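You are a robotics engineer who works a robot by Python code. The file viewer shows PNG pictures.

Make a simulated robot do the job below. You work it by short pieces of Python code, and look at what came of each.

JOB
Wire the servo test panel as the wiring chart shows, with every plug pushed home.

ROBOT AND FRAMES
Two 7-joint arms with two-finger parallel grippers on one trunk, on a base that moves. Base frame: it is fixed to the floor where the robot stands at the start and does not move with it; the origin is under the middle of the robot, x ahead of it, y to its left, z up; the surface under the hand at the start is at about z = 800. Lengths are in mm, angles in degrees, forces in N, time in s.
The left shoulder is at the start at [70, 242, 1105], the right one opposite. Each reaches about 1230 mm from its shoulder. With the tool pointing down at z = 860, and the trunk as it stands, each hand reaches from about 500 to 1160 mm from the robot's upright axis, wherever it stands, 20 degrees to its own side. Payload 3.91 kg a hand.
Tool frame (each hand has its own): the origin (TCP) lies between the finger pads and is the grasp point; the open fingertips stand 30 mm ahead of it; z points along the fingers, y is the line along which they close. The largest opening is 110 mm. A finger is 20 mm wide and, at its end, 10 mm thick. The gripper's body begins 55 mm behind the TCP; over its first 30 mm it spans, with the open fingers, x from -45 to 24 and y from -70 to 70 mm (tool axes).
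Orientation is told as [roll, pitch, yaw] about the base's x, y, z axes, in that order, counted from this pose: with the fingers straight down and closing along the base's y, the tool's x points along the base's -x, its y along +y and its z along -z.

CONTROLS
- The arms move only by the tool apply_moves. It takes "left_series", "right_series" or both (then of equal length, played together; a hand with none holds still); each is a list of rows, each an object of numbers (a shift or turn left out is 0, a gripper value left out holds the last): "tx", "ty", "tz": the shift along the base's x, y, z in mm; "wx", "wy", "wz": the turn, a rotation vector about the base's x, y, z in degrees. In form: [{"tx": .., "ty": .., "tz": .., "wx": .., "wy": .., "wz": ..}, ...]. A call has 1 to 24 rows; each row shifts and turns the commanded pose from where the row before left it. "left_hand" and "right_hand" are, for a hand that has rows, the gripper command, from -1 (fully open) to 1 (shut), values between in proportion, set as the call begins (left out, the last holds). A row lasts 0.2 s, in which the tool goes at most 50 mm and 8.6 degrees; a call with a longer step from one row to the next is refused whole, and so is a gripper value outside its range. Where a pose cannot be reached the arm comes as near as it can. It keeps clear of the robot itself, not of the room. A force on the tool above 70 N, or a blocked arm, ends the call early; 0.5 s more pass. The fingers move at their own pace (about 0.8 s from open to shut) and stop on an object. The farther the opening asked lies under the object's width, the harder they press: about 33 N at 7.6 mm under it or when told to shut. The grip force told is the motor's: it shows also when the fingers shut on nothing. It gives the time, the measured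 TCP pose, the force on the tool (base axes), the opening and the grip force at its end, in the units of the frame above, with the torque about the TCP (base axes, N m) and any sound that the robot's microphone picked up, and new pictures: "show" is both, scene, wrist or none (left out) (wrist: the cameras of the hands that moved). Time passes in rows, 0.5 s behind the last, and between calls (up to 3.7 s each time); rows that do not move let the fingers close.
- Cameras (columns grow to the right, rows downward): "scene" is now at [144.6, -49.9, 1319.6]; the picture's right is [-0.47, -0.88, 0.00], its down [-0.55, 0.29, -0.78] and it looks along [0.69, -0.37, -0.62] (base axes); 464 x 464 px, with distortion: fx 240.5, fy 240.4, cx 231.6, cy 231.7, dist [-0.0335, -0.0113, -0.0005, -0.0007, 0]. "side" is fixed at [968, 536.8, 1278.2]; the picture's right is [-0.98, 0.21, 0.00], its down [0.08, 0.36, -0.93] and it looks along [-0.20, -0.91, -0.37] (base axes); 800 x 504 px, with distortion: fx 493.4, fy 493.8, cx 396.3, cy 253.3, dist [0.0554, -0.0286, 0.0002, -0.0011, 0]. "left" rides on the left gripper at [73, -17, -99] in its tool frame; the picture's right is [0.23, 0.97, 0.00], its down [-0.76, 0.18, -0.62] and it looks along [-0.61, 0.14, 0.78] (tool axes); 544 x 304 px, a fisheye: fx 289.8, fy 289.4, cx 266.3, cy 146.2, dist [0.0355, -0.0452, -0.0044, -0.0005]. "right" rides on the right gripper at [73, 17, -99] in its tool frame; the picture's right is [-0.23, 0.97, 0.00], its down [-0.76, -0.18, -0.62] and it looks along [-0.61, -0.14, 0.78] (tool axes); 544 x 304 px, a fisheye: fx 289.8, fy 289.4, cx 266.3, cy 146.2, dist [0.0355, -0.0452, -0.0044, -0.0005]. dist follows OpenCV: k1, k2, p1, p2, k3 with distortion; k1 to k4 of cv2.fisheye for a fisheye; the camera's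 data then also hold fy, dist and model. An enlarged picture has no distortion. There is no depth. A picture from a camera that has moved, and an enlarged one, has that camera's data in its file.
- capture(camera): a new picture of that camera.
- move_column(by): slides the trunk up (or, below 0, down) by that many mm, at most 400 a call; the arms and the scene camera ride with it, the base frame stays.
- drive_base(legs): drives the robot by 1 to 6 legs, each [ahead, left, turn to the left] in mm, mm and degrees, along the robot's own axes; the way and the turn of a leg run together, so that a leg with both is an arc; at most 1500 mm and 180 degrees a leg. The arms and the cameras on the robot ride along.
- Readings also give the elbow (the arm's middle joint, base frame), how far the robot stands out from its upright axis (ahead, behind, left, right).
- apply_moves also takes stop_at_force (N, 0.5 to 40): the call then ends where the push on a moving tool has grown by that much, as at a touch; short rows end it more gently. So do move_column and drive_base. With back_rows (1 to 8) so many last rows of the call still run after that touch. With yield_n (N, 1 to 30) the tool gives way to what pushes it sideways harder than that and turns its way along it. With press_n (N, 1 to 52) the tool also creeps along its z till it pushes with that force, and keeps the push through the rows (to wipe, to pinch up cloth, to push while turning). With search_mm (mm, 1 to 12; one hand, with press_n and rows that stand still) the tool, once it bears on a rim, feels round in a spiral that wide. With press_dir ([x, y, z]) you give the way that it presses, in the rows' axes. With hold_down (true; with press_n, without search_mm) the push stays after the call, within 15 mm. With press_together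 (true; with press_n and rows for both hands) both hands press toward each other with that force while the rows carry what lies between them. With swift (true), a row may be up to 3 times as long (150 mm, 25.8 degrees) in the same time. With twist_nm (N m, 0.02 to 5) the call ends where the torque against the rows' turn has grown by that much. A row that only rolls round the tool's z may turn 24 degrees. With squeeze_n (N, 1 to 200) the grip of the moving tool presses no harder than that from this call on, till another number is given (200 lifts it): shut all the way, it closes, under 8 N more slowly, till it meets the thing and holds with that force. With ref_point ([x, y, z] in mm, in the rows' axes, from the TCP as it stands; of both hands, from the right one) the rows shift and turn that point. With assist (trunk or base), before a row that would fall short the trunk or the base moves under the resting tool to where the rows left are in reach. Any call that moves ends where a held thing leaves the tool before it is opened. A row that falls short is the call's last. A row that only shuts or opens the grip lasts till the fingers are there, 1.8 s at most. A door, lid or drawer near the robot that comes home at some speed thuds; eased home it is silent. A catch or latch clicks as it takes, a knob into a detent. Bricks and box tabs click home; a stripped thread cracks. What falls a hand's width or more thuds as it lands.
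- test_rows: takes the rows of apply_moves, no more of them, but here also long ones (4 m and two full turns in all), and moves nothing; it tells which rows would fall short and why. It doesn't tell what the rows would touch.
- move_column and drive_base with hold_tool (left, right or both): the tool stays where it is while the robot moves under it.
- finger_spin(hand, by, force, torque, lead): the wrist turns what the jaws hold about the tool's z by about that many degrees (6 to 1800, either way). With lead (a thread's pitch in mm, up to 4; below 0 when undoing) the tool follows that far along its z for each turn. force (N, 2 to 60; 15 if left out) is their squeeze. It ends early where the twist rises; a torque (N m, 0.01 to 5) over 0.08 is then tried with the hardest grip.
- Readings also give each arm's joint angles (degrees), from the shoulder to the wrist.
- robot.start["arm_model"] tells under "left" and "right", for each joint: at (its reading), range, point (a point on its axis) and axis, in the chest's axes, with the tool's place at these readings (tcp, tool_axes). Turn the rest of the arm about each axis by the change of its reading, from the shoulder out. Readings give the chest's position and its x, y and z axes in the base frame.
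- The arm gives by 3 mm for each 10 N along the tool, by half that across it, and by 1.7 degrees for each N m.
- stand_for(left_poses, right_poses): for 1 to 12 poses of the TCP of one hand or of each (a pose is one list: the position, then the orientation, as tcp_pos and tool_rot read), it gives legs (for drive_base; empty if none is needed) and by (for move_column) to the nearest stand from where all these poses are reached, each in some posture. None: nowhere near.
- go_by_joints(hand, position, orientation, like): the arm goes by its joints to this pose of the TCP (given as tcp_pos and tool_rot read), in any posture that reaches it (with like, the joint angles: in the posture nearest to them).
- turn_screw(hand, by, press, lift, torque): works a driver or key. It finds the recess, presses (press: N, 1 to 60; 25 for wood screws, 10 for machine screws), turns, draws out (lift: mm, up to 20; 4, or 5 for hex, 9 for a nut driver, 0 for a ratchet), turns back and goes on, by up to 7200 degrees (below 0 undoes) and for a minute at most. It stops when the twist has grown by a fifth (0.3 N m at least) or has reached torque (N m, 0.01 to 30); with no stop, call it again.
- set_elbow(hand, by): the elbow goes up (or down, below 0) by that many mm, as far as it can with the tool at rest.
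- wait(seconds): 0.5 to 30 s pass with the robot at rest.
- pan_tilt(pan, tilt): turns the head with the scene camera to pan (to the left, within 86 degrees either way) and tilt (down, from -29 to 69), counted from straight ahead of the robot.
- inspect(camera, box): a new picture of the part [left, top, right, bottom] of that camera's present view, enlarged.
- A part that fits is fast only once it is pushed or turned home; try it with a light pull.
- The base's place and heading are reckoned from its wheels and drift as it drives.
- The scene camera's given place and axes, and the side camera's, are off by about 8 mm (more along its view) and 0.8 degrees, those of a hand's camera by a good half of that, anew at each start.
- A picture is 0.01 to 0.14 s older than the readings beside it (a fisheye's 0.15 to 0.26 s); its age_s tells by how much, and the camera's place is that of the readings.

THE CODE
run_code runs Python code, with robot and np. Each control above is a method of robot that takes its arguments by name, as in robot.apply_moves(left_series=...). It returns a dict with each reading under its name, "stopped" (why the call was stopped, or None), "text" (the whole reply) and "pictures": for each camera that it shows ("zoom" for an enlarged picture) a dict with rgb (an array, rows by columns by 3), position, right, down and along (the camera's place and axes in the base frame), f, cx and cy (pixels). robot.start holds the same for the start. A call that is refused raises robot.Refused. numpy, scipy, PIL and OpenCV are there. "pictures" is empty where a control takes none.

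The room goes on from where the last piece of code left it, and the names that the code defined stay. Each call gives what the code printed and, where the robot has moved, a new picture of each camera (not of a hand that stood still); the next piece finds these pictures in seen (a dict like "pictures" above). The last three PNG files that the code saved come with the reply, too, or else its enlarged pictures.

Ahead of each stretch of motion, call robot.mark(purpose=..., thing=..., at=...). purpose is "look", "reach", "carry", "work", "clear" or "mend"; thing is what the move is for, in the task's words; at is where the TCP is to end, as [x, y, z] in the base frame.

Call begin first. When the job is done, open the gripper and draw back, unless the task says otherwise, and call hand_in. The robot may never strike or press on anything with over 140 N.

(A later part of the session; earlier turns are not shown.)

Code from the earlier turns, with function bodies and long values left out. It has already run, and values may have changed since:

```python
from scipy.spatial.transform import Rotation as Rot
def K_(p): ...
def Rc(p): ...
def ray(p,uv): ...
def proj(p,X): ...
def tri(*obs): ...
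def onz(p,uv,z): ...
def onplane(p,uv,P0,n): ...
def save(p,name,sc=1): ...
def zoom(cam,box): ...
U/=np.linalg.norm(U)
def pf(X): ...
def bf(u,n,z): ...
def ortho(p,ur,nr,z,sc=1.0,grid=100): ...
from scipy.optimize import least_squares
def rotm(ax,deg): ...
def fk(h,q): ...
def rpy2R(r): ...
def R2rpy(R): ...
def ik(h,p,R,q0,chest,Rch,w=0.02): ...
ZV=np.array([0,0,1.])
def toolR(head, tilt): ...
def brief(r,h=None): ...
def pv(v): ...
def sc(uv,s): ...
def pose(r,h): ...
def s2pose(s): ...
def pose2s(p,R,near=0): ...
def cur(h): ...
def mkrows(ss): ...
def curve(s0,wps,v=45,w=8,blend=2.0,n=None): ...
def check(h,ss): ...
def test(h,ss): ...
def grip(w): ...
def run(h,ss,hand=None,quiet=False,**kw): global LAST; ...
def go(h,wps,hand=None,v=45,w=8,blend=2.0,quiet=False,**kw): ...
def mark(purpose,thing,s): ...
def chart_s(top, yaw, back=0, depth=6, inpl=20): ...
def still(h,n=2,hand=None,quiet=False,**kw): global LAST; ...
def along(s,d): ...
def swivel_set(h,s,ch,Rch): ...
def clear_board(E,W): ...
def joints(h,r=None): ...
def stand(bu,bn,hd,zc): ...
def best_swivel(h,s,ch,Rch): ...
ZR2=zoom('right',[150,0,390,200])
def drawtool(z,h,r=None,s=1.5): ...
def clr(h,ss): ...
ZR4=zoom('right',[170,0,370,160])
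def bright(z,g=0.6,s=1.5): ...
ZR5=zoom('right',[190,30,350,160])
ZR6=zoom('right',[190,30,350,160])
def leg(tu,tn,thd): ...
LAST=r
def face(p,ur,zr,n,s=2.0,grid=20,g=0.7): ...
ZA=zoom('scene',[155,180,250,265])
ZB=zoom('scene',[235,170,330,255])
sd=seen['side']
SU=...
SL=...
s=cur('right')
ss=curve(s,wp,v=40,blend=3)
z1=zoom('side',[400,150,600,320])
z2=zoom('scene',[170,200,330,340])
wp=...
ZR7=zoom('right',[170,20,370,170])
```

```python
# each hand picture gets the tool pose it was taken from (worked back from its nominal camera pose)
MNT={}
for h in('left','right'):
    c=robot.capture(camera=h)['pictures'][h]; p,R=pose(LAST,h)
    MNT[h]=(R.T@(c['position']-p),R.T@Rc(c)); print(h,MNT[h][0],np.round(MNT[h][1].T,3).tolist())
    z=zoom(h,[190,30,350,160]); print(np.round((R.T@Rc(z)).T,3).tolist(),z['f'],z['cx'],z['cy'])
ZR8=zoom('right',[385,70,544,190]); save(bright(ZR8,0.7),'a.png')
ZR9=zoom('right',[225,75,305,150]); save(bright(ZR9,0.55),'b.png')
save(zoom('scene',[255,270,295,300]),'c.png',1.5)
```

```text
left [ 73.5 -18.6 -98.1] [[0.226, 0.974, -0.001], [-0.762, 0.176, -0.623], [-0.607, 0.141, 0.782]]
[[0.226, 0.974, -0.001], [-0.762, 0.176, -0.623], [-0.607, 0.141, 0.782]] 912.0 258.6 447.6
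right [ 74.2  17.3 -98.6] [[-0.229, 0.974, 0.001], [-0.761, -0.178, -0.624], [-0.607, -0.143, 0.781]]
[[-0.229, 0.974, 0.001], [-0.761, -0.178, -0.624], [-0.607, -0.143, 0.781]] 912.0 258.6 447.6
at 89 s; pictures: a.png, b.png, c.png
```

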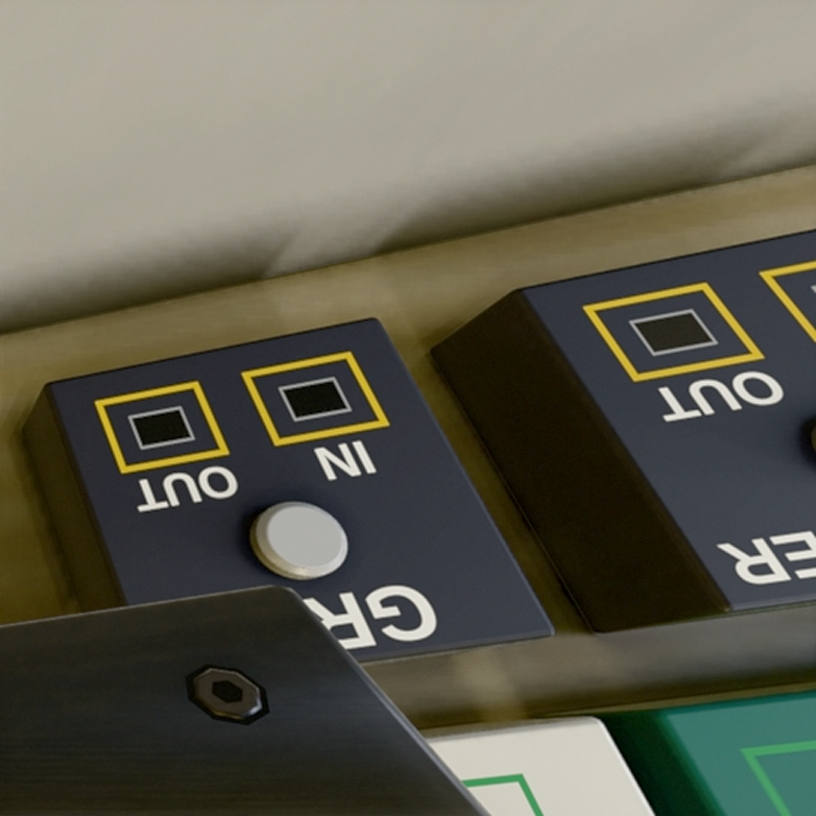

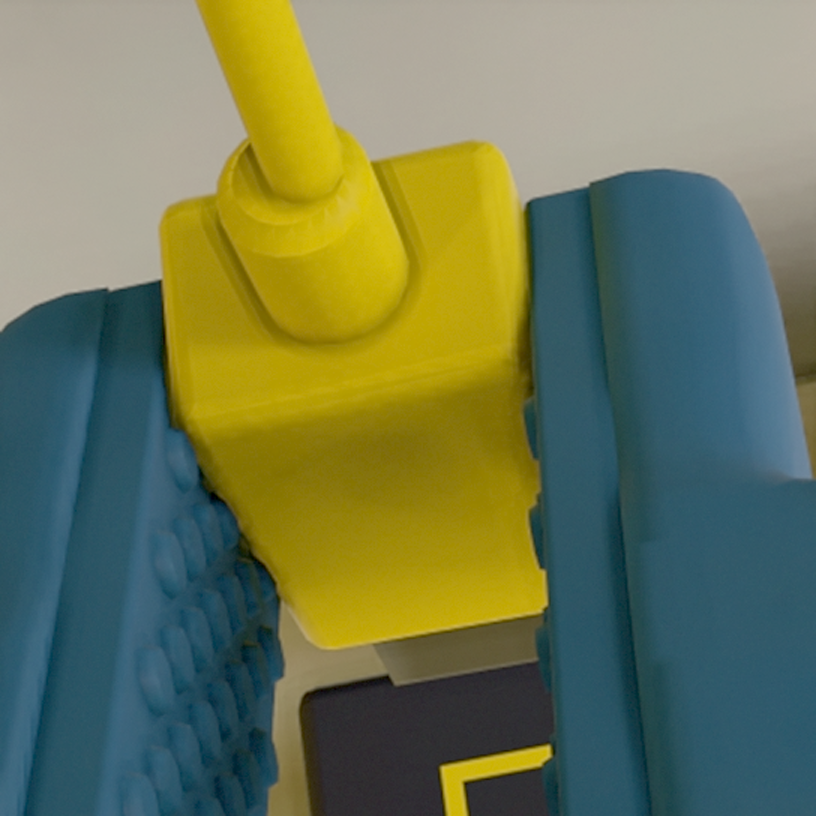

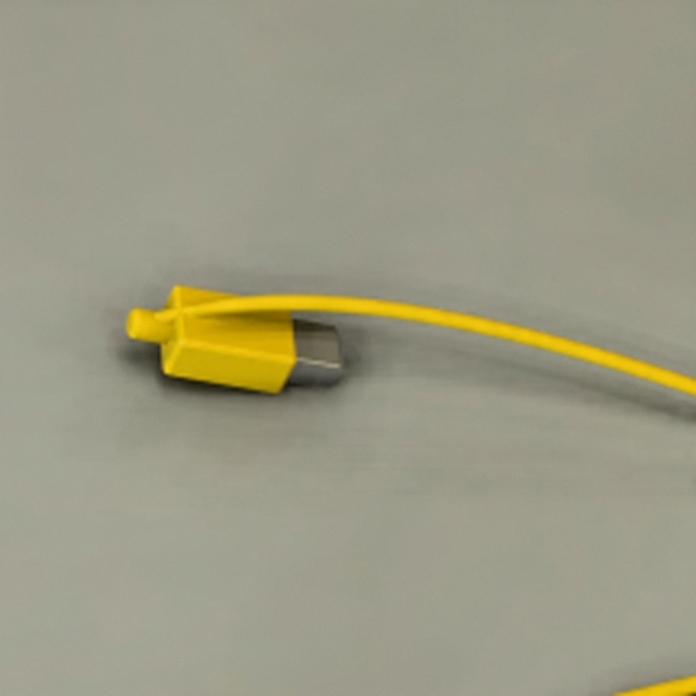

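```python
MN={'left':(np.array([73.4,-17.2,-98.9]),MNT['left'][1]),'right':(np.array([73.4,17.2,-98.9]),MNT['right'][1])}
CAL={'left':np.zeros(6),'right':np.zeros(6)}
def toolof(z,h):
    R=Rc(z)@MN[h][1].T; return np.array(z['position'])-R@MN[h][0],R
def fix(z,h,d=None):
    d=CAL[h] if d is None else d; p,R=toolof(z,h); Rn=R@Rot.from_rotvec(np.radians(d[3:])).as_matrix()@MN[h][1]
    o=dict(z); o['position']=p+R@(MN[h][0]+d[:3]); o['right'],o['down'],o['along']=Rn.T; return o
for z in(ZR2,ZR4,ZR5,ZR7,ZR8): print(pose2s(*toolof(z,'right')))
# finger corners: (picture, tool point, pixel at 1.5x)
FO={'right':[(ZR2,(10,20,30),(498,396)),(ZR2,(10,-20,30),(251,449)),(ZR2,(-10,-20,30),(288,540)),
 (ZR4,(10,20,30),(520,464)),(ZR4,(10,-20,30),(219,530)),(ZR4,(-10,-20,30),(262,638)),
 (ZR5,(10,16.1,30),(518,392)),(ZR5,(10,-16.1,30),(197,463)),(ZR5,(-10,-16.1,30),(252,610)),(ZR9,(10,7.95,30),(527,203))],'left':[]}
# frame corners (socket, du sign, dz sign)
def fc(z,name,c): return [(z,name,su,sz,uv) for (su,sz),uv in zip([(1,-1),(-1,-1),(-1,1),(1,1)],c) if uv]
PO={'right':fc(ZR7,'WRISTIN',[None,(710,565),(736,667),None])+fc(ZR7,'WRISTOUT',[(398,625),None,None,(412,725)])
 +fc(ZR8,'GRIPOUT',[(95,401),(198,381),(230,455),(121,474)])+fc(ZR8,'GRIPIN',[(242,372),(351,351),(390,425),(274,446)])+fc(ZR8,'SHOULDEROUT',[(583,306),(707,282),(765,358),(636,382)]),'left':[]}
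PAN=np.array([-14,-8,859,0,0,1,14.5,12.3,110.6]) # u0,n0,z of lower row,yaw,roll,scale,frame half w,h,row spacing
def sockpos(name,P=None,du=0,dz=0):
    P=PAN if P is None else P
    a=(SL[name] if name in SL else SU[name]); u=(a-300)*P[5]+du; z=(0 if name in SL else P[8])+dz
    return bf(P[0]+300+u,P[1]+u*np.radians(P[3]),P[2]+z+u*np.radians(P[4]))
XO=[]
def ba():
    global PAN
    def res(x):
        P=x[12:]; r=[]
        for i,h in enumerate(('left','right')):
            d=x[6*i:6*i+6]; r+=list(d/[4,4,4,.5,.5,.5])
            for z,pt,uv in FO[h]:
                p,R=toolof(z,h); r+=list((proj(fix(z,h,d),p+R@np.array(pt))-sc(uv,1.5))/z['f']*150/0.4)
            for z,name,su,sz,uv in PO[h]:
                X=sockpos(name,P,su*P[6],sz*P[7]); r+=list((proj(fix(z,h,d),X)-sc(uv,1.5))/z['f']*200/0.4)
        r+=[P[3]/0.7,P[4]/0.2,(P[5]-1)/0.003,(P[8]-110.6)/0.5]
        for f in XO: r+=list(f(P))
        return np.array(r)
    o=least_squares(res,np.r_[CAL['left'],CAL['right'],PAN],x_scale=np.r_[np.ones(17),0.01,1,1,1]); x=o.x
    CAL['left'],CAL['right'],PAN=x[:6],x[6:12],x[12:]
    sd_=np.sqrt(np.diag(np.linalg.pinv(o.jac.T@o.jac)))
    with np.printoptions(precision=2): print('L',CAL['left'],'R',CAL['right'],'\nPAN',PAN,'\nsd',sd_[6:],'rms',np.sqrt(np.mean(o.fun**2)),'max',np.abs(o.fun).max())
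    return o
o=ba(); print(pf(sockpos('WRISTOUT')))
for k,(a,b) in {'topFL':((367,371),(388,607)),'topFR':((450,339),(520,571)),'topRL':((297,277),(293,504)),'topRR':((389,244),(452,458)),'botRL':((290,215),(278,400)),'botRR':((384,178),(437,352)),'tipL':((402,392),(431,622)),'tipR':((458,372),(524,600))}.items():
    X,e=tri((fix(ZR4,'right'),sc(a,1.5)),(fix(ZR5,'right'),sc(b,1.5))); print(k,pf(X),e)
```

```text
[ 345.6  111.4 1125.2  -89.8   30.    -0.2]
[355.8 124.  888.  -89.2  30.   -0.8]
[365.4 121.6 832.3 -85.8  29.7  -0. ]
[ 539.8 -112.1  889.7   -0.1   29.8    0.1]
[ 539.8 -112.1  889.7   -0.1   29.8    0.1]
L [0. 0. 0. 0. 0. 0.] R [ 0.3   0.43  8.83 -0.26 -0.44 -0.13] 
PAN [-12.46  -5.36 855.15   0.93   0.14   1.    14.22  11.72 110.6 ] 
sd [0.88 0.78 0.93 0.25 0.38 0.28 0.95 1.88 1.23 0.35 0.17 0.   0.11 0.11 0.5 ] rms 0.6722244782700394 max 2.2071593517866446
[539.5  -1.2 855.8]
topFL [398.9 120.9 808.7] [0.2, 0.2]
topFR [395.5 136.5 808.4] [0.1, 0.1]
topRL [375.  114.6 806.8] [0.1, 0.1]
topRR [373.7 130.5 805.5] [0.5, 0.5]
botRL [373.3 114.6 795.6] [0.1, 0.1]
botRR [371.3 131.  794.6] [0.2, 0.2]
tipL [409.8 125.4 806.6] [0.0, 0.0]
tipR [406.6 136.7 807.1] [0.2, 0.2]
at 89 s; pictures: none, as the robot has not moved
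```

```python
from scipy.ndimage import map_coordinates, gaussian_filter
FW,FH=13.35,10.85
def panel_axes(P=None):
    P=PAN if P is None else P
    eu=sockpos('USB',P,1,0)-sockpos('USB',P,0,0); eu/=np.linalg.norm(eu); en=np.cross(ZV,eu); en/=np.linalg.norm(en); return eu,en,np.cross(eu,en)
def stripes(z,off,rng=3.0,names=None):
    img=gaussian_filter(np.array(z['rgb'],float),(0.7,0.7,0))**0.7*(255**0.3); H,W=img.shape[:2]; eu,en,ez=panel_axes(); out=[]
    t=np.arange(-rng-2.5,rng+2.51,0.1)
    for name in (names or list(SL)+list(SU)):
        c=sockpos(name)+off; cc=(c-z['position'])@Rc(z)
        if cc[2]<30: continue
        uv=proj(z,c)
        if not(-80<uv[0]<W+80 and -80<uv[1]<H+80): continue
        for ax,ot,hs,ho in((eu,ez,FW,FH),(ez,eu,FH,FW)):
            for sg in(-1,1):
                for a in np.linspace(-ho+3,ho-3,7):
                    b=c+ax*sg*hs+ot*a; uv=proj(z,b+t[:,None]*ax)
                    if uv.min()<1 or uv[:,0].max()>W-2 or uv[:,1].max()>H-2: continue
                    pr=np.stack([map_coordinates(img[...,k],[uv[:,1],uv[:,0]],order=1) for k in range(3)],1)
                    k=19; L_,M_,R_=pr[:-2*k],pr[k:-k],pr[2*k:]
                    rs=np.linalg.norm(M_-(L_+R_)/2,axis=1)-1.5*np.linalg.norm(L_-R_,axis=1); i=rs.argmax()
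                    if rs[i]<22 or i<3 or i>len(rs)-4: continue
                    seg=np.linalg.norm(pr[i:i+2*k+1]-(L_[i]+R_[i])/2,axis=1); w_=np.clip(seg/seg.max()-0.35,0,0.3); wd=(seg>seg.max()/2).sum()*0.1
                    if not 1.15<wd<2.6: continue
                    tt=(w_*t[i:i+2*k+1]).sum()/w_.sum()
                    out.append((name,ax,b-off,proj(z,b+tt*ax),wd))
    return out
def locate(zs,h,off=None,rng=4.0,show=None,names=None):
    # returns the panel's offset (base axes) as seen from these pictures (all from one pose)
    zs=[fix(z,h) for z in zs]; off=np.zeros(3) if off is None else np.array(off,float); eu,en,ez=panel_axes(); rv=np.zeros(3)
    for it,rg in enumerate((rng,2.0,1.2)):
        ob=[(z,o) for z in zs for o in stripes(z,off,rg,names)]
        if len(ob)<6: print('too few stripes',len(ob)); return off,None
        RY=[ray(z,o[3]) for z,o in ob]; o0=np.array([x[0] for x in RY]); D=np.array([x[1] for x in RY]); B=np.array([o[2] for z,o in ob]); AX=np.array([o[1] for z,o in ob])
        def res(x):
            X=o0+D*(((B+x-o0)@en)/(D@en))[:,None]
            return np.r_[np.einsum('ij,ij->i',X-B-x,AX)/0.15,x/8]
        o=least_squares(res,off,loss='cauchy'); off=o.x
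    f=o.fun[:-3]*0.15; good=np.abs(f)<0.45
    from collections import Counter
    print('locate off(u,n,z)',np.round(pv(off),2).tolist(),'n',len(ob),'good',good.sum(),'rms %.2f'%np.sqrt(np.mean(f[good]**2)),dict(Counter(o_[0] for z,o_ in ob)))
    return off,[(z,o_) for (z,o_),g_ in zip(ob,good) if g_]
off,ob=locate([ZR7,ZR8],'right')
print('stripe width',np.median([o[4] for z,o in ob]))
zf=fix(ZR8,'right'); c=pf(sockpos('GRIPIN')+off); print(c)
save(face(zf,(c[0]-25,c[0]+65),(c[2]-25,c[2]+25),c[1],10,5),'a.png')
zf=fix(ZR7,'right'); c=pf(sockpos('WRISTIN')+off); print(c)
save(face(zf,(c[0]-25,c[0]+65),(c[2]-25,c[2]+25),c[1],10,5),'b.png')
```

```text
locate off(u,n,z) [0.09, 0.08, -0.13] n 136 good 130 rms 0.11 {'WRISTIN': 23, 'WRISTOUT': 11, 'SHOULDERIN': 6, 'SHOULDEROUT': 28, 'GRIPIN': 28, 'GRIPOUT': 28, 'TOUCH': 7, 'TOUCHPAD': 5}
stripe width 1.9000000000000001
[374.4  -3.9 855.2]
[499.6  -1.8 855.5]
at 89 s; pictures: a.png, b.png
```

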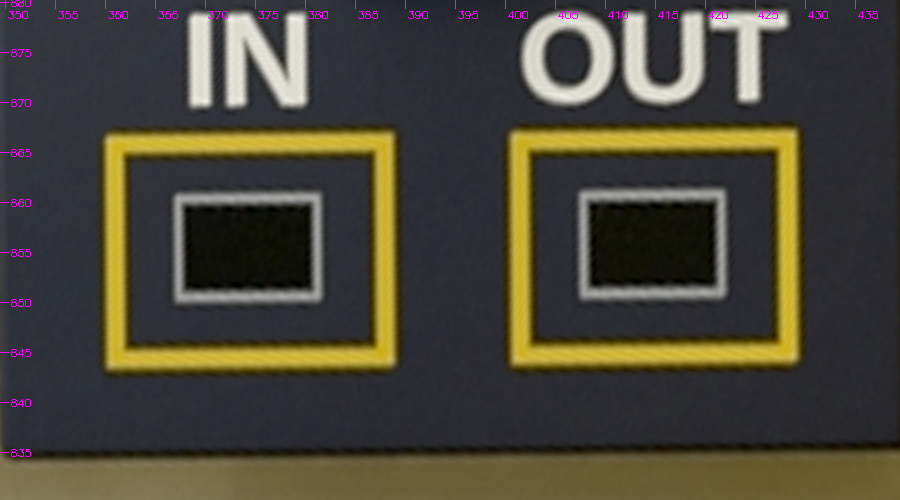

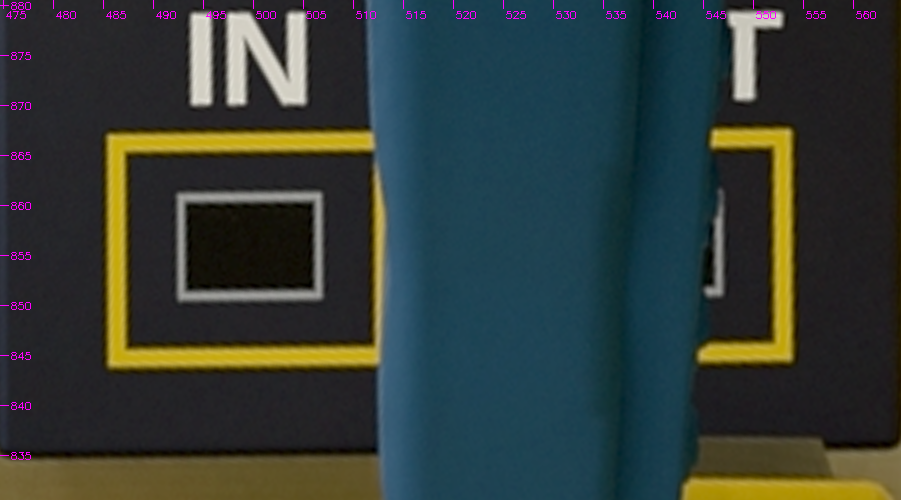

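```python
def heading_axes(R,tilt):
    # plug axes in the base frame for a tool that gripped it at this tilt: forward, left, up
    t=np.radians(tilt); f=np.sin(t)*R[:,2]-np.cos(t)*R[:,0]; up=-np.cos(t)*R[:,2]-np.sin(t)*R[:,0]; return f,np.cross(up,f),up
def inhand(z,h,uv,hgt,tilt=30,s=1.5):
    p,R=toolof(z,h); f,l,up=heading_axes(R,tilt); X=onplane(fix(z,h),sc(uv,s),p+up*hgt,up); return np.array([(X-p)@f,(X-p)@l,(X-p)@up])
for H in(13,14):
  print('H',H)
  for k,uv,hg in[('rbL',(160,207),0),('rbR',(505,136),0),('rtL',(176,430),H),('rtR',(531,354),H),('ftL',(318,652),H),('tipL',(394,686),H/2+3.3),('tipbase',(375,644),H/2+4),('finger',(527,203),0)]:
    print(k,inhand(ZR9,'right',uv,-31+hg,30.2))
save(np.hstack([bright(ZR6,0.6,1),bright(zoom('right',[190,30,350,160]),0.7,1)]),'a.png')
ZS3=zoom('scene',[250,305,290,335]); save(ZS3,'b.png',1.5); ZD3=zoom('side',[520,265,570,297]); save(ZD3,'c.png')
```

```text
H 13
rbL [  0.8  -7.6 -31. ]
rbR [  1.1   8.4 -31. ]
rtL [ -2.1  -7.2 -18. ]
rtR [ -2.5   8.4 -18. ]
ftL [ 23.7  -6.9 -18. ]
tipL [ 37.5  -5.4 -21.2]
tipbase [ 29.7  -4.9 -20.5]
finger [  6.9   8.4 -31. ]
H 14
rbL [  0.8  -7.6 -31. ]
rbR [  1.1   8.4 -31. ]
rtL [ -3.9  -6.8 -17. ]
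rtR [ -4.3   8.5 -17. ]
ftL [ 21.4  -6.5 -17. ]
tipL [ 36.3  -5.2 -20.7]
tipbase [ 28.6  -4.7 -20. ]
finger [  6.9   8.4 -31. ]
at 89 s; pictures: a.png, b.png, c.png
```

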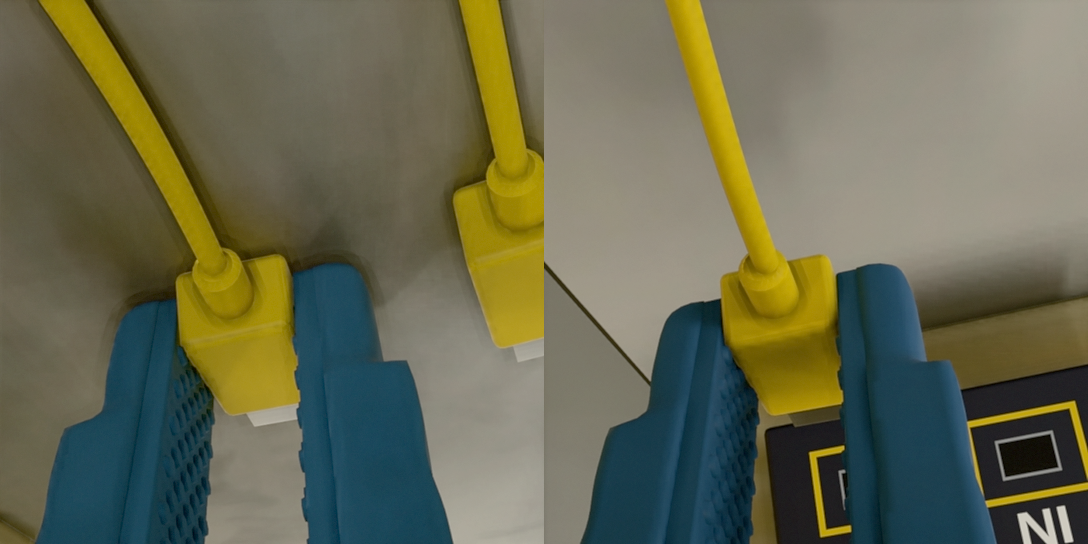

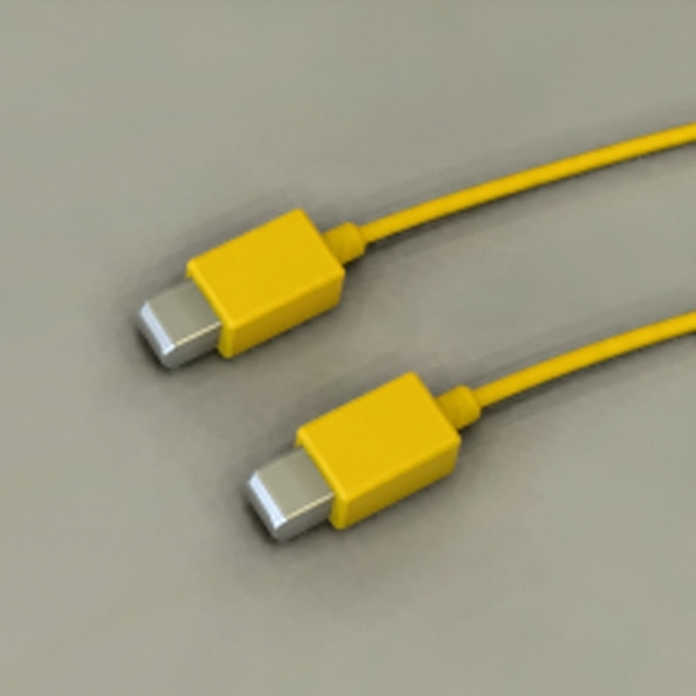

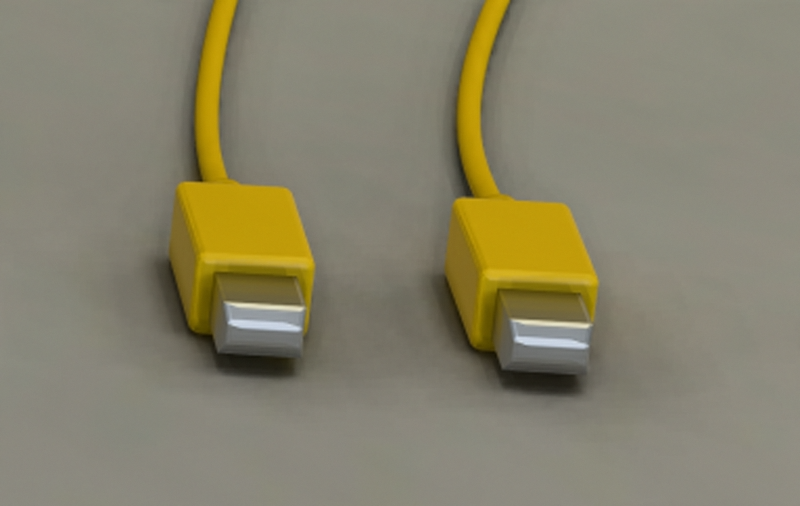

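```python
# head camera correction at this head pose, from socket centres read in the rectified views
rd={'MAIN':(ZA,-70,166,284),'AUX':(ZA,-70,267,284),'LAMP':(ZA,-70,429.5,285),'POWER':(ZA,-70,589,286),'BUS':(ZA,-70,690,287),'BASEIN':(ZA,-70,194.5,564),'BASEOUT':(ZA,-70,295.5,565),'ELBOWIN':(ZA,-70,511.5,566),'ELBOWOUT':(ZA,-70,612.5,566),
'STOP':(ZB,240,118,289),'TOUCH':(ZB,240,219.5,289),'TOUCHPAD':(ZB,240,396,290),'CAMERA':(ZB,240,598.5,291),'STOPSW':(ZB,240,801,292),'SHOULDEROUT':(ZB,240,154.5,569),'GRIPIN':(ZB,240,370,570),'GRIPOUT':(ZB,240,471.5,570),'WRISTIN':(ZB,240,687,571),'WRISTOUT':(ZB,240,788,572)}
SOB=[(k,z,proj(z,bf(u0+x/2.5,0,1070-y/2.5))) for k,(z,u0,x,y) in rd.items()]
SCAL=np.zeros(6)
def sfix(z,d=None):
    d=SCAL if d is None else d; R=Rc(z); o=dict(z); o['position']=np.array(z['position'])+R@d[:3]; o['right'],o['down'],o['along']=(R@Rot.from_rotvec(np.radians(d[3:])).as_matrix()).T; return o
def scal():
    global SCAL
    o=least_squares(lambda d:np.r_[np.concatenate([(proj(sfix(z,d),sockpos(k))-uv)/z['f']*1000/0.5 for k,z,uv in SOB]),d/[6,6,10,.7,.7,.7]],np.zeros(6)); SCAL=o.x; print(np.round(SCAL,2).tolist(),np.sqrt(np.mean(o.fun**2)))
scal()
def top(ur,nr,z=806,s=2.0,grid=20,g=0.8):
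    c=robot.capture(camera='scene')['pictures']['scene']; uv=proj(sfix(c),[bf(u,n,z) for u in ur for n in nr])
    b=[max(0,uv[:,0].min()-2),max(0,uv[:,1].min()-2),min(464,uv[:,0].max()+2),min(464,uv[:,1].max()+2)]
    zz=sfix(zoom('scene',b)); zz['rgb']=(255*(np.array(zz['rgb'])/255.)**g).astype(np.uint8); return ortho(zz,ur,nr,z,s,grid)
save(top((150,620),(-440,0),806,2,50),'a.png')
```

```text
[2.38, 0.67, -3.41, 0.2, -0.7, -0.92] 0.4875764567732399
at 89 s; pictures: a.png
```

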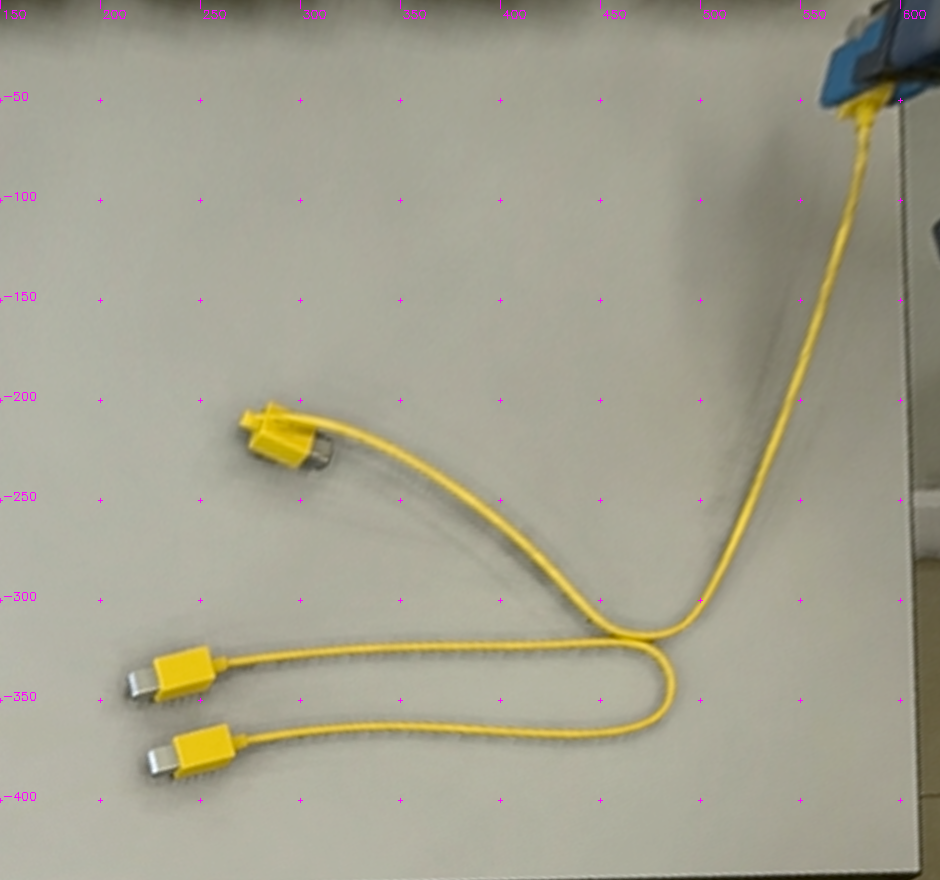

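```python
TIP=np.array([39.5,0.4,-25.])
def ins_state(name,gap,tip,tilt=30,off=None):
    eu,en,ez=panel_axes(); X=sockpos(name)+(0 if off is None else off)-en*gap
    p=X-en*tip[0]+eu*tip[1]-ez*tip[2]
    return np.r_[pf(p),PAN[3],tilt,0]
pre=ins_state('WRISTOUT',22,TIP,30.2); print(pre)
mark('mend','yellow cable',np.array([765,25,870]))
ss=curve(cur('right'),[np.array([680,-85,875,0,30,0]),np.r_[[765,25,870,0,30,0],22]],v=35); check('right',ss)
r=run('right',ss)
save(top((150,620),(-440,0),806,2,50),'a.png')
```

```text
[540.9 -62.7 880.8   0.9  30.2   0. ]
 ik worst 80.4 min [ -65  125   -7   70 -155  -14 -112] max [ -60  141   17  103 -112   21  -68] elbow end [ 602. -408. 1449.]
t=92.0 stopped=None
 right: pf=[725.  -25.7 874.3] rot=[0.0, -30.3, -33.4] F(unz)=[-1.3 -1.2  0.8] T=[-0.02, 0.01, 0.01] w=15.8 gf=32.8 q=[ -65  137    0   78 -151   -9  -71]
 right hand out of reach, approached as far as the arm can: row 10 (row 10: joint 1 at its end (1 is at the shoulder); short by 22.0 mm and 0.0 degrees)
 right joints allow a turn about the tool's z of: [250.0, -110.0]
at 93 s; pictures: scene, right, side, a.png
```

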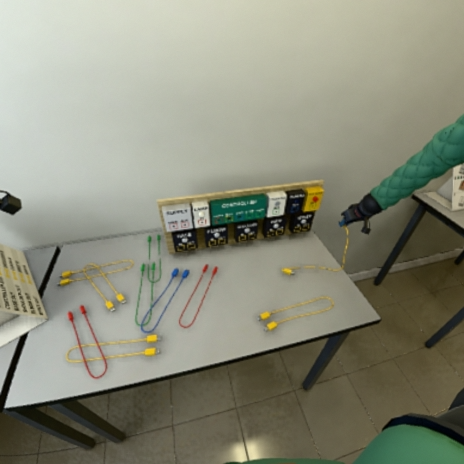

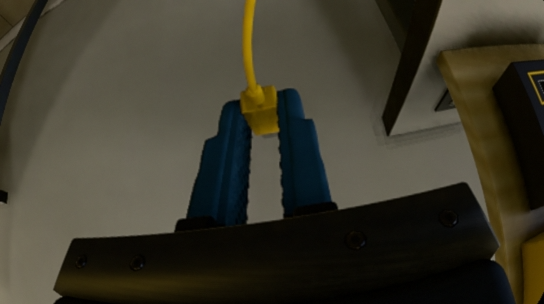

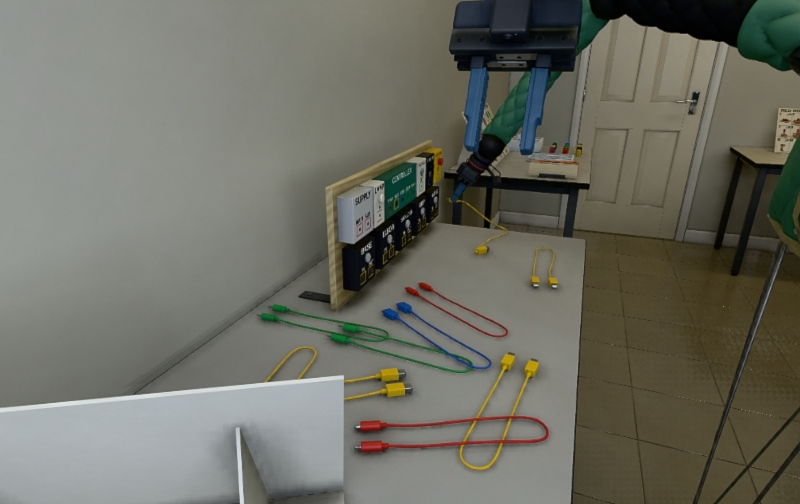

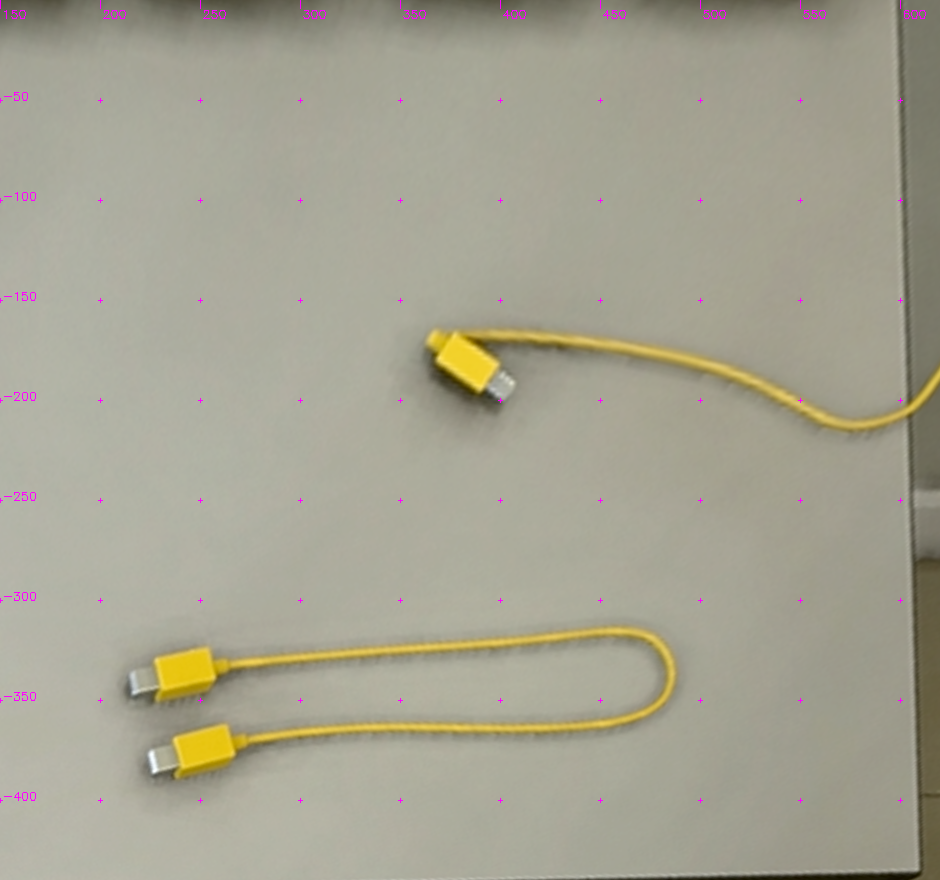

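```python
save(zoom('side',[462,232,502,260]),'a.png'); save(zoom('scene',[274,258,304,284]),'b.png',1.5)
pre=ins_state('WRISTOUT',22,TIP,30.2)
ss=curve(cur('right'),[np.array([660,-100,880,0,30,0]),np.array([560,-100,881,0.9,30.2,0]),pre,ins_state('WRISTOUT',-15,TIP,30.2)],v=30); check('right',ss); test('right',ss)
```

```text
ik worst 15.7 min [ -65  133    0   77 -154   -9  -72] max [ -59  145    6   99 -149    9  -63] elbow end [ 561. -383. 1472.]
 test: every row is in reach
at 93 s; pictures: scene, side, a.png, b.png
```

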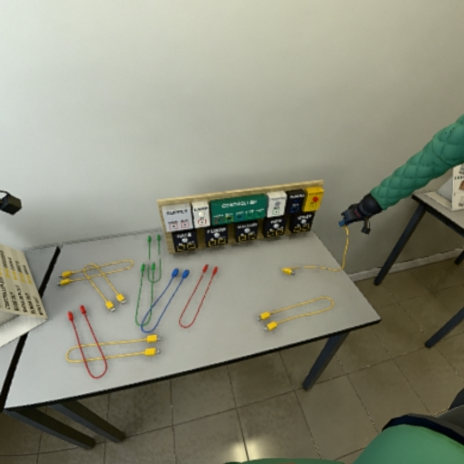

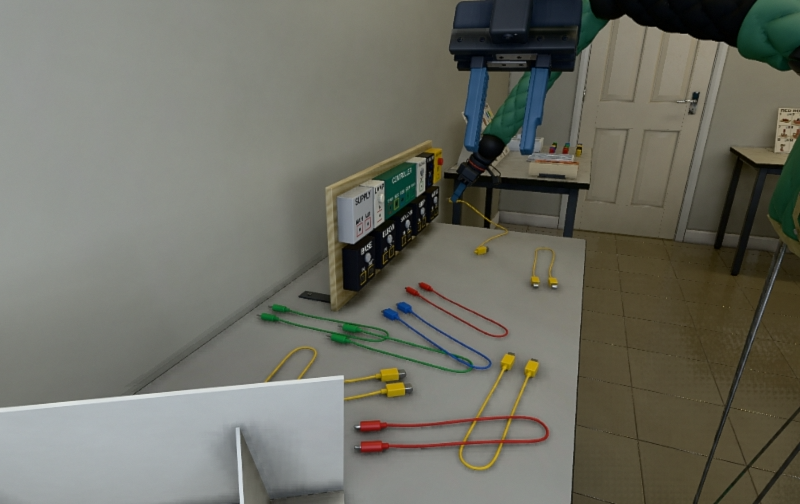

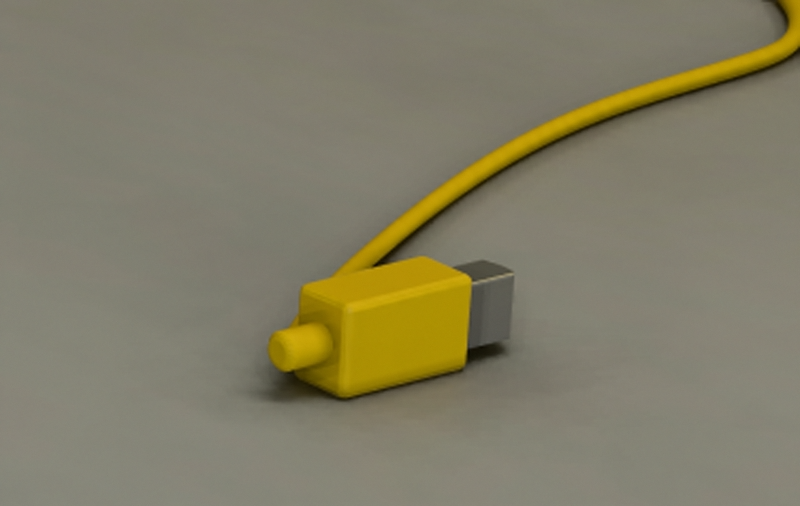

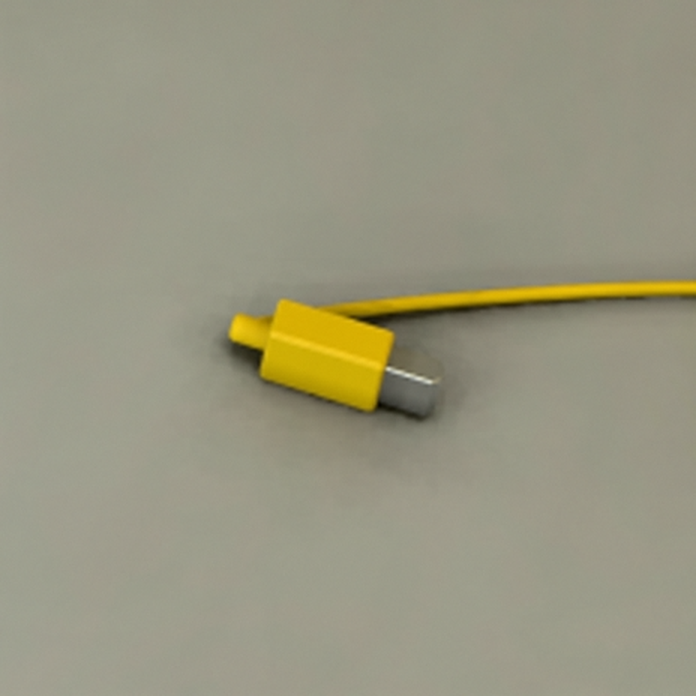

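```python
mark('carry','yellow cable, plug for WRIST OUT',ins_state('WRISTOUT',-12,TIP,30.2))
r=go('right',[np.array([660,-100,880,0,30,0]),np.r_[[555,-100,881,0.9,30.2,0],25],np.r_[pre,12]],v=30)
def look(h,show=True):
    za=zoom(h,[175,40,375,200]); zb=zoom(h,[0,60,190,220]); zc=zoom(h,[350,40,544,200])
    if show: save(bright(za,0.7),'a.png')
    return [za,zb,zc]
V1=look('right'); off,ob=locate(V1,'right',rng=5)
def tipnow(z,h,tip,tilt=30):
    p,R=toolof(z,h); f,l,up=heading_axes(R,tilt); return p+f*tip[0]+l*tip[1]+up*tip[2]
print('socket - tip',pv(sockpos('WRISTOUT')+off-tipnow(V1[0],'right',TIP,30.2)),pose2s(*toolof(V1[0],'right')))
save(top((150,620),(-440,0),806,2,50),'b.png')
```

```text
t=96.0 stopped=None
 right: pf=[541.6 -63.  879.1] rot=[-0.1, -29.8, -32.5] F(unz)=[ 0.2 -0.6  0.4] T=[0.02, -0.03, 0.0] w=15.8 gf=32.9 q=[ -61  136   10   98 -135   12  -89]
 right joints allow a turn about the tool's z of: [280.0, -120.0]
locate off(u,n,z) [0.8, 0.29, 0.88] n 109 good 109 rms 0.09 {'WRISTIN': 38, 'WRISTOUT': 10, 'SHOULDEROUT': 5, 'GRIPIN': 28, 'GRIPOUT': 28}
socket - tip [-0.7 22.5  1.6] [542.  -62.8 880.3   0.9  29.9  -0.1]
at 96 s; pictures: scene, right, side, a.png, b.png
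```

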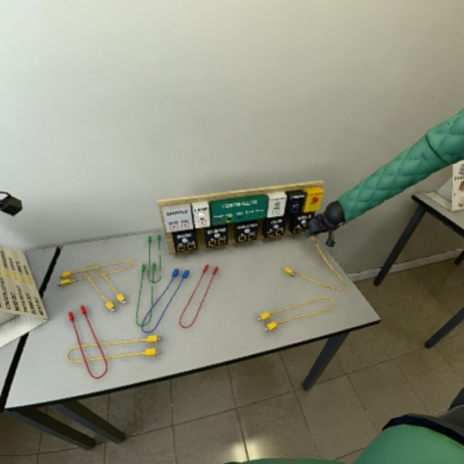

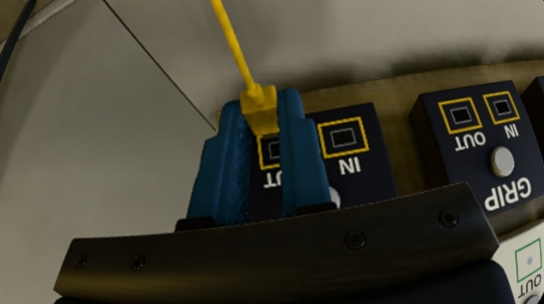

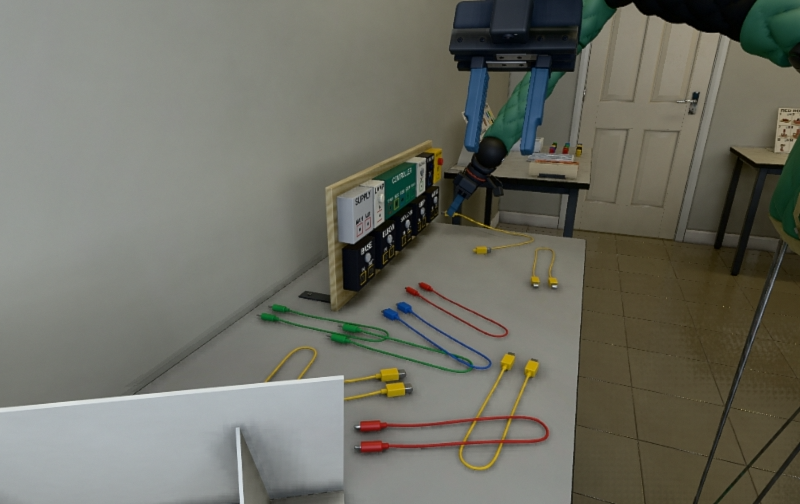

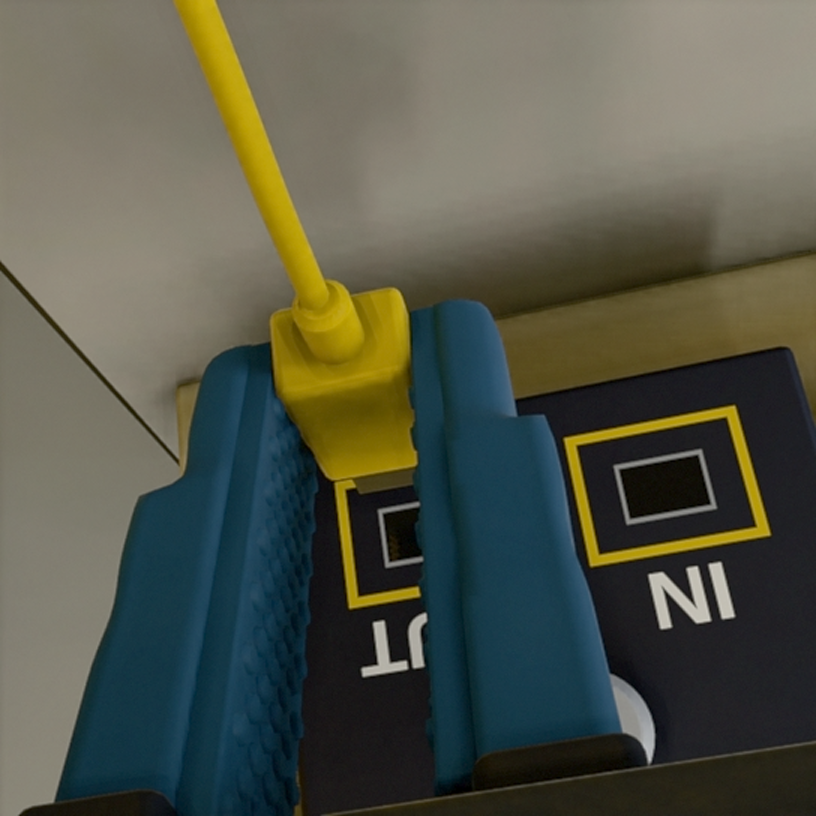

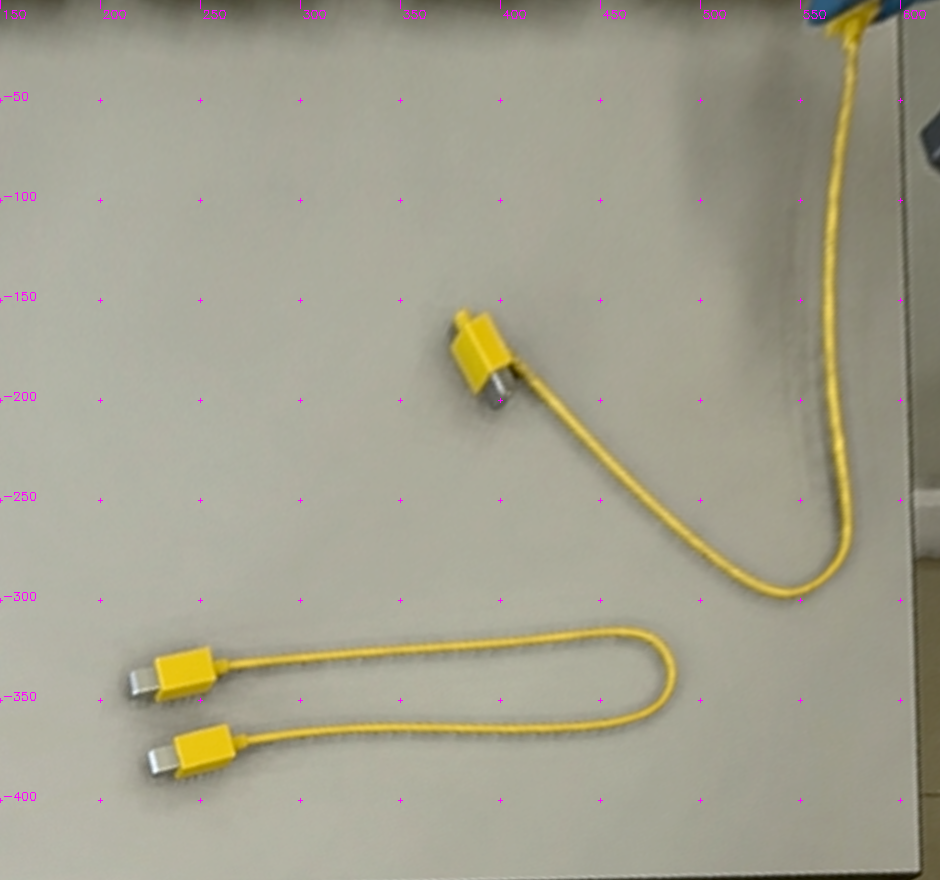

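```python
def rel(h,steps,hand=None,quiet=False,**kw):
    # steps: list of (du,dn,dz,rows) along the panel's axes
    global LAST
    eu,en,ez=panel_axes(); rows=[]
    for du,dn,dz,k in steps:
        d=(eu*du+en*dn+ez*dz)/k; rows+=[dict(tx=float(d[0]),ty=float(d[1]),tz=float(d[2]))]*k
    a={h+'_series':rows}
    if hand is not None: a[h+'_hand']=hand
    LAST=robot.apply_moves(**a,**kw)
    if not quiet: brief(LAST,h)
    return LAST
mark('work','yellow cable, plug into WRIST OUT',ins_state('WRISTOUT',-12,TIP,30.2))
r=rel('right',[(-0.7,14,1.6,3),(0,22,0,11)],stop_at_force=6)
V2=look('right'); off,ob=locate(V2,'right',off)
print('socket - tip',pv(sockpos('WRISTOUT')+off-tipnow(V2[0],'right',TIP,30.2)),pose2s(*toolof(V2[0],'right')))
```

```text
t=97.9 stopped=stopped in row 7 (right hand): the force on the tool changed by as much as was asked; the commanded pose now lies on the row's line, as far along as the tool got
 right: pf=[539.9 -45.  883.8] rot=[-0.2, -30.2, -32.6] F(unz)=[ 1.5 -1.8  4.1] T=[-0.09, -0.08, -0.03] w=15.8 gf=33.4 q=[ -62  138   10   96 -133   11  -89]
 right joints allow a turn about the tool's z of: [280.0, -120.0]
 stopped in row 7 (right hand): the force on the tool changed by as much as was asked; the commanded pose now lies on the row's line, as far along as the tool got
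locate off(u,n,z) [1.51, 0.02, 0.77] n 98 good 98 rms 0.12 {'WRISTIN': 38, 'WRISTOUT': 4, 'GRIPIN': 28, 'GRIPOUT': 28}
socket - tip [ 1.1  3.7 -2.6] [540.8 -44.4 884.1   0.8  30.2  -0.2]
at 98 s; pictures: scene, right, side, a.png
```

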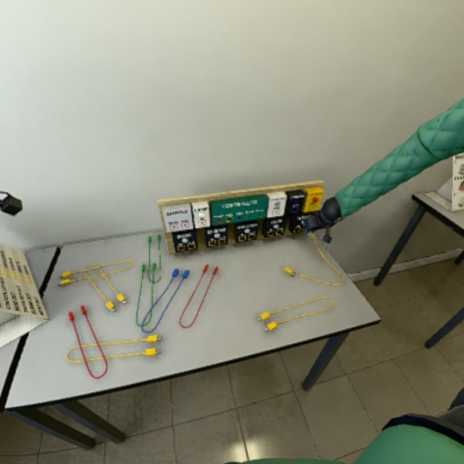

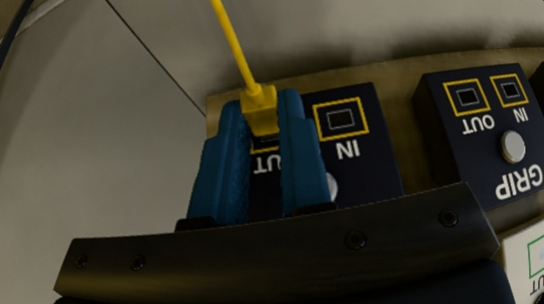

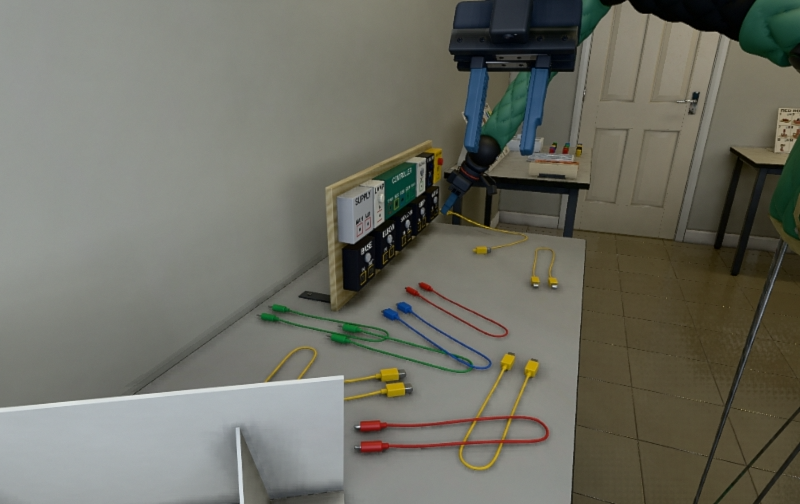

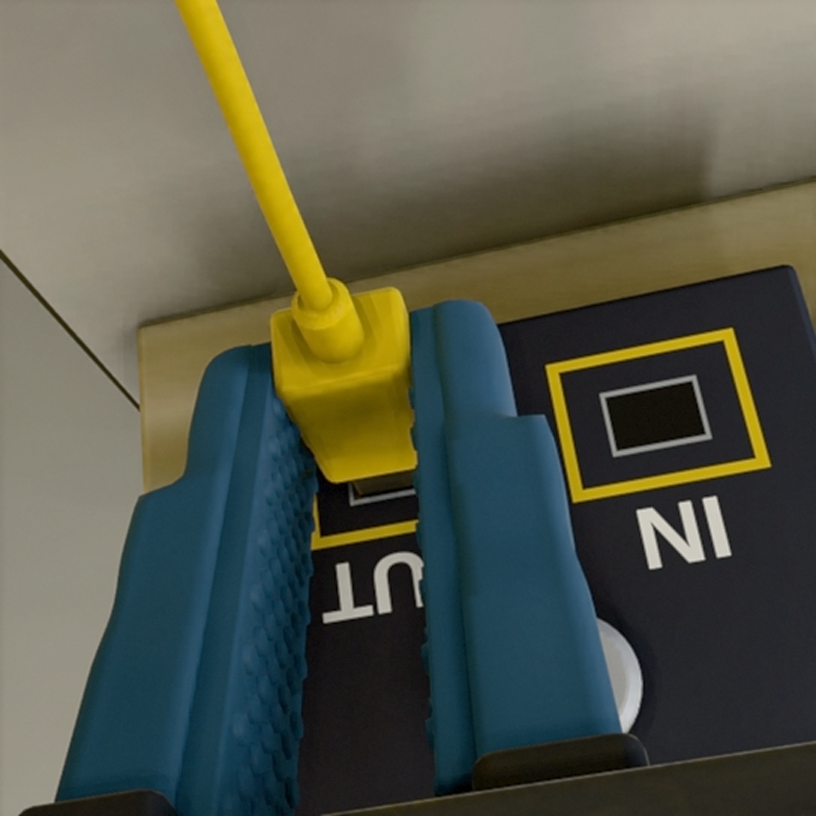

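```python
r=rel('right',[(0.3,0.5,1.0,1),(0,15,0,10)],stop_at_force=14)
V3=look('right'); off,ob=locate(V3,'right',off)
print('socket - tip',pv(sockpos('WRISTOUT')+off-tipnow(V3[0],'right',TIP,30.2)),pose2s(*toolof(V3[0],'right')))
```

```text
t=100.3 stopped=None
 right: pf=[539.5 -33.5 884.5] rot=[-0.1, -29.7, -32.5] F(unz)=[ -0.1 -12.6   7.4] T=[0.06, 0.06, 0.01] w=15.8 gf=33.1 q=[ -62  141    8   94 -130    8  -89]
 right joints allow a turn about the tool's z of: [290.0, -120.0]
 heard: snap
locate off(u,n,z) [0.21, -0.6, 0.74] n 101 good 100 rms 0.11 {'WRISTIN': 38, 'WRISTOUT': 7, 'GRIPIN': 28, 'GRIPOUT': 28}
socket - tip [ 1.2 -6.7 -2.9] [539.5 -34.5 884.7   0.8  29.7  -0.1]
at 100 s; pictures: scene, right, side, a.png
```

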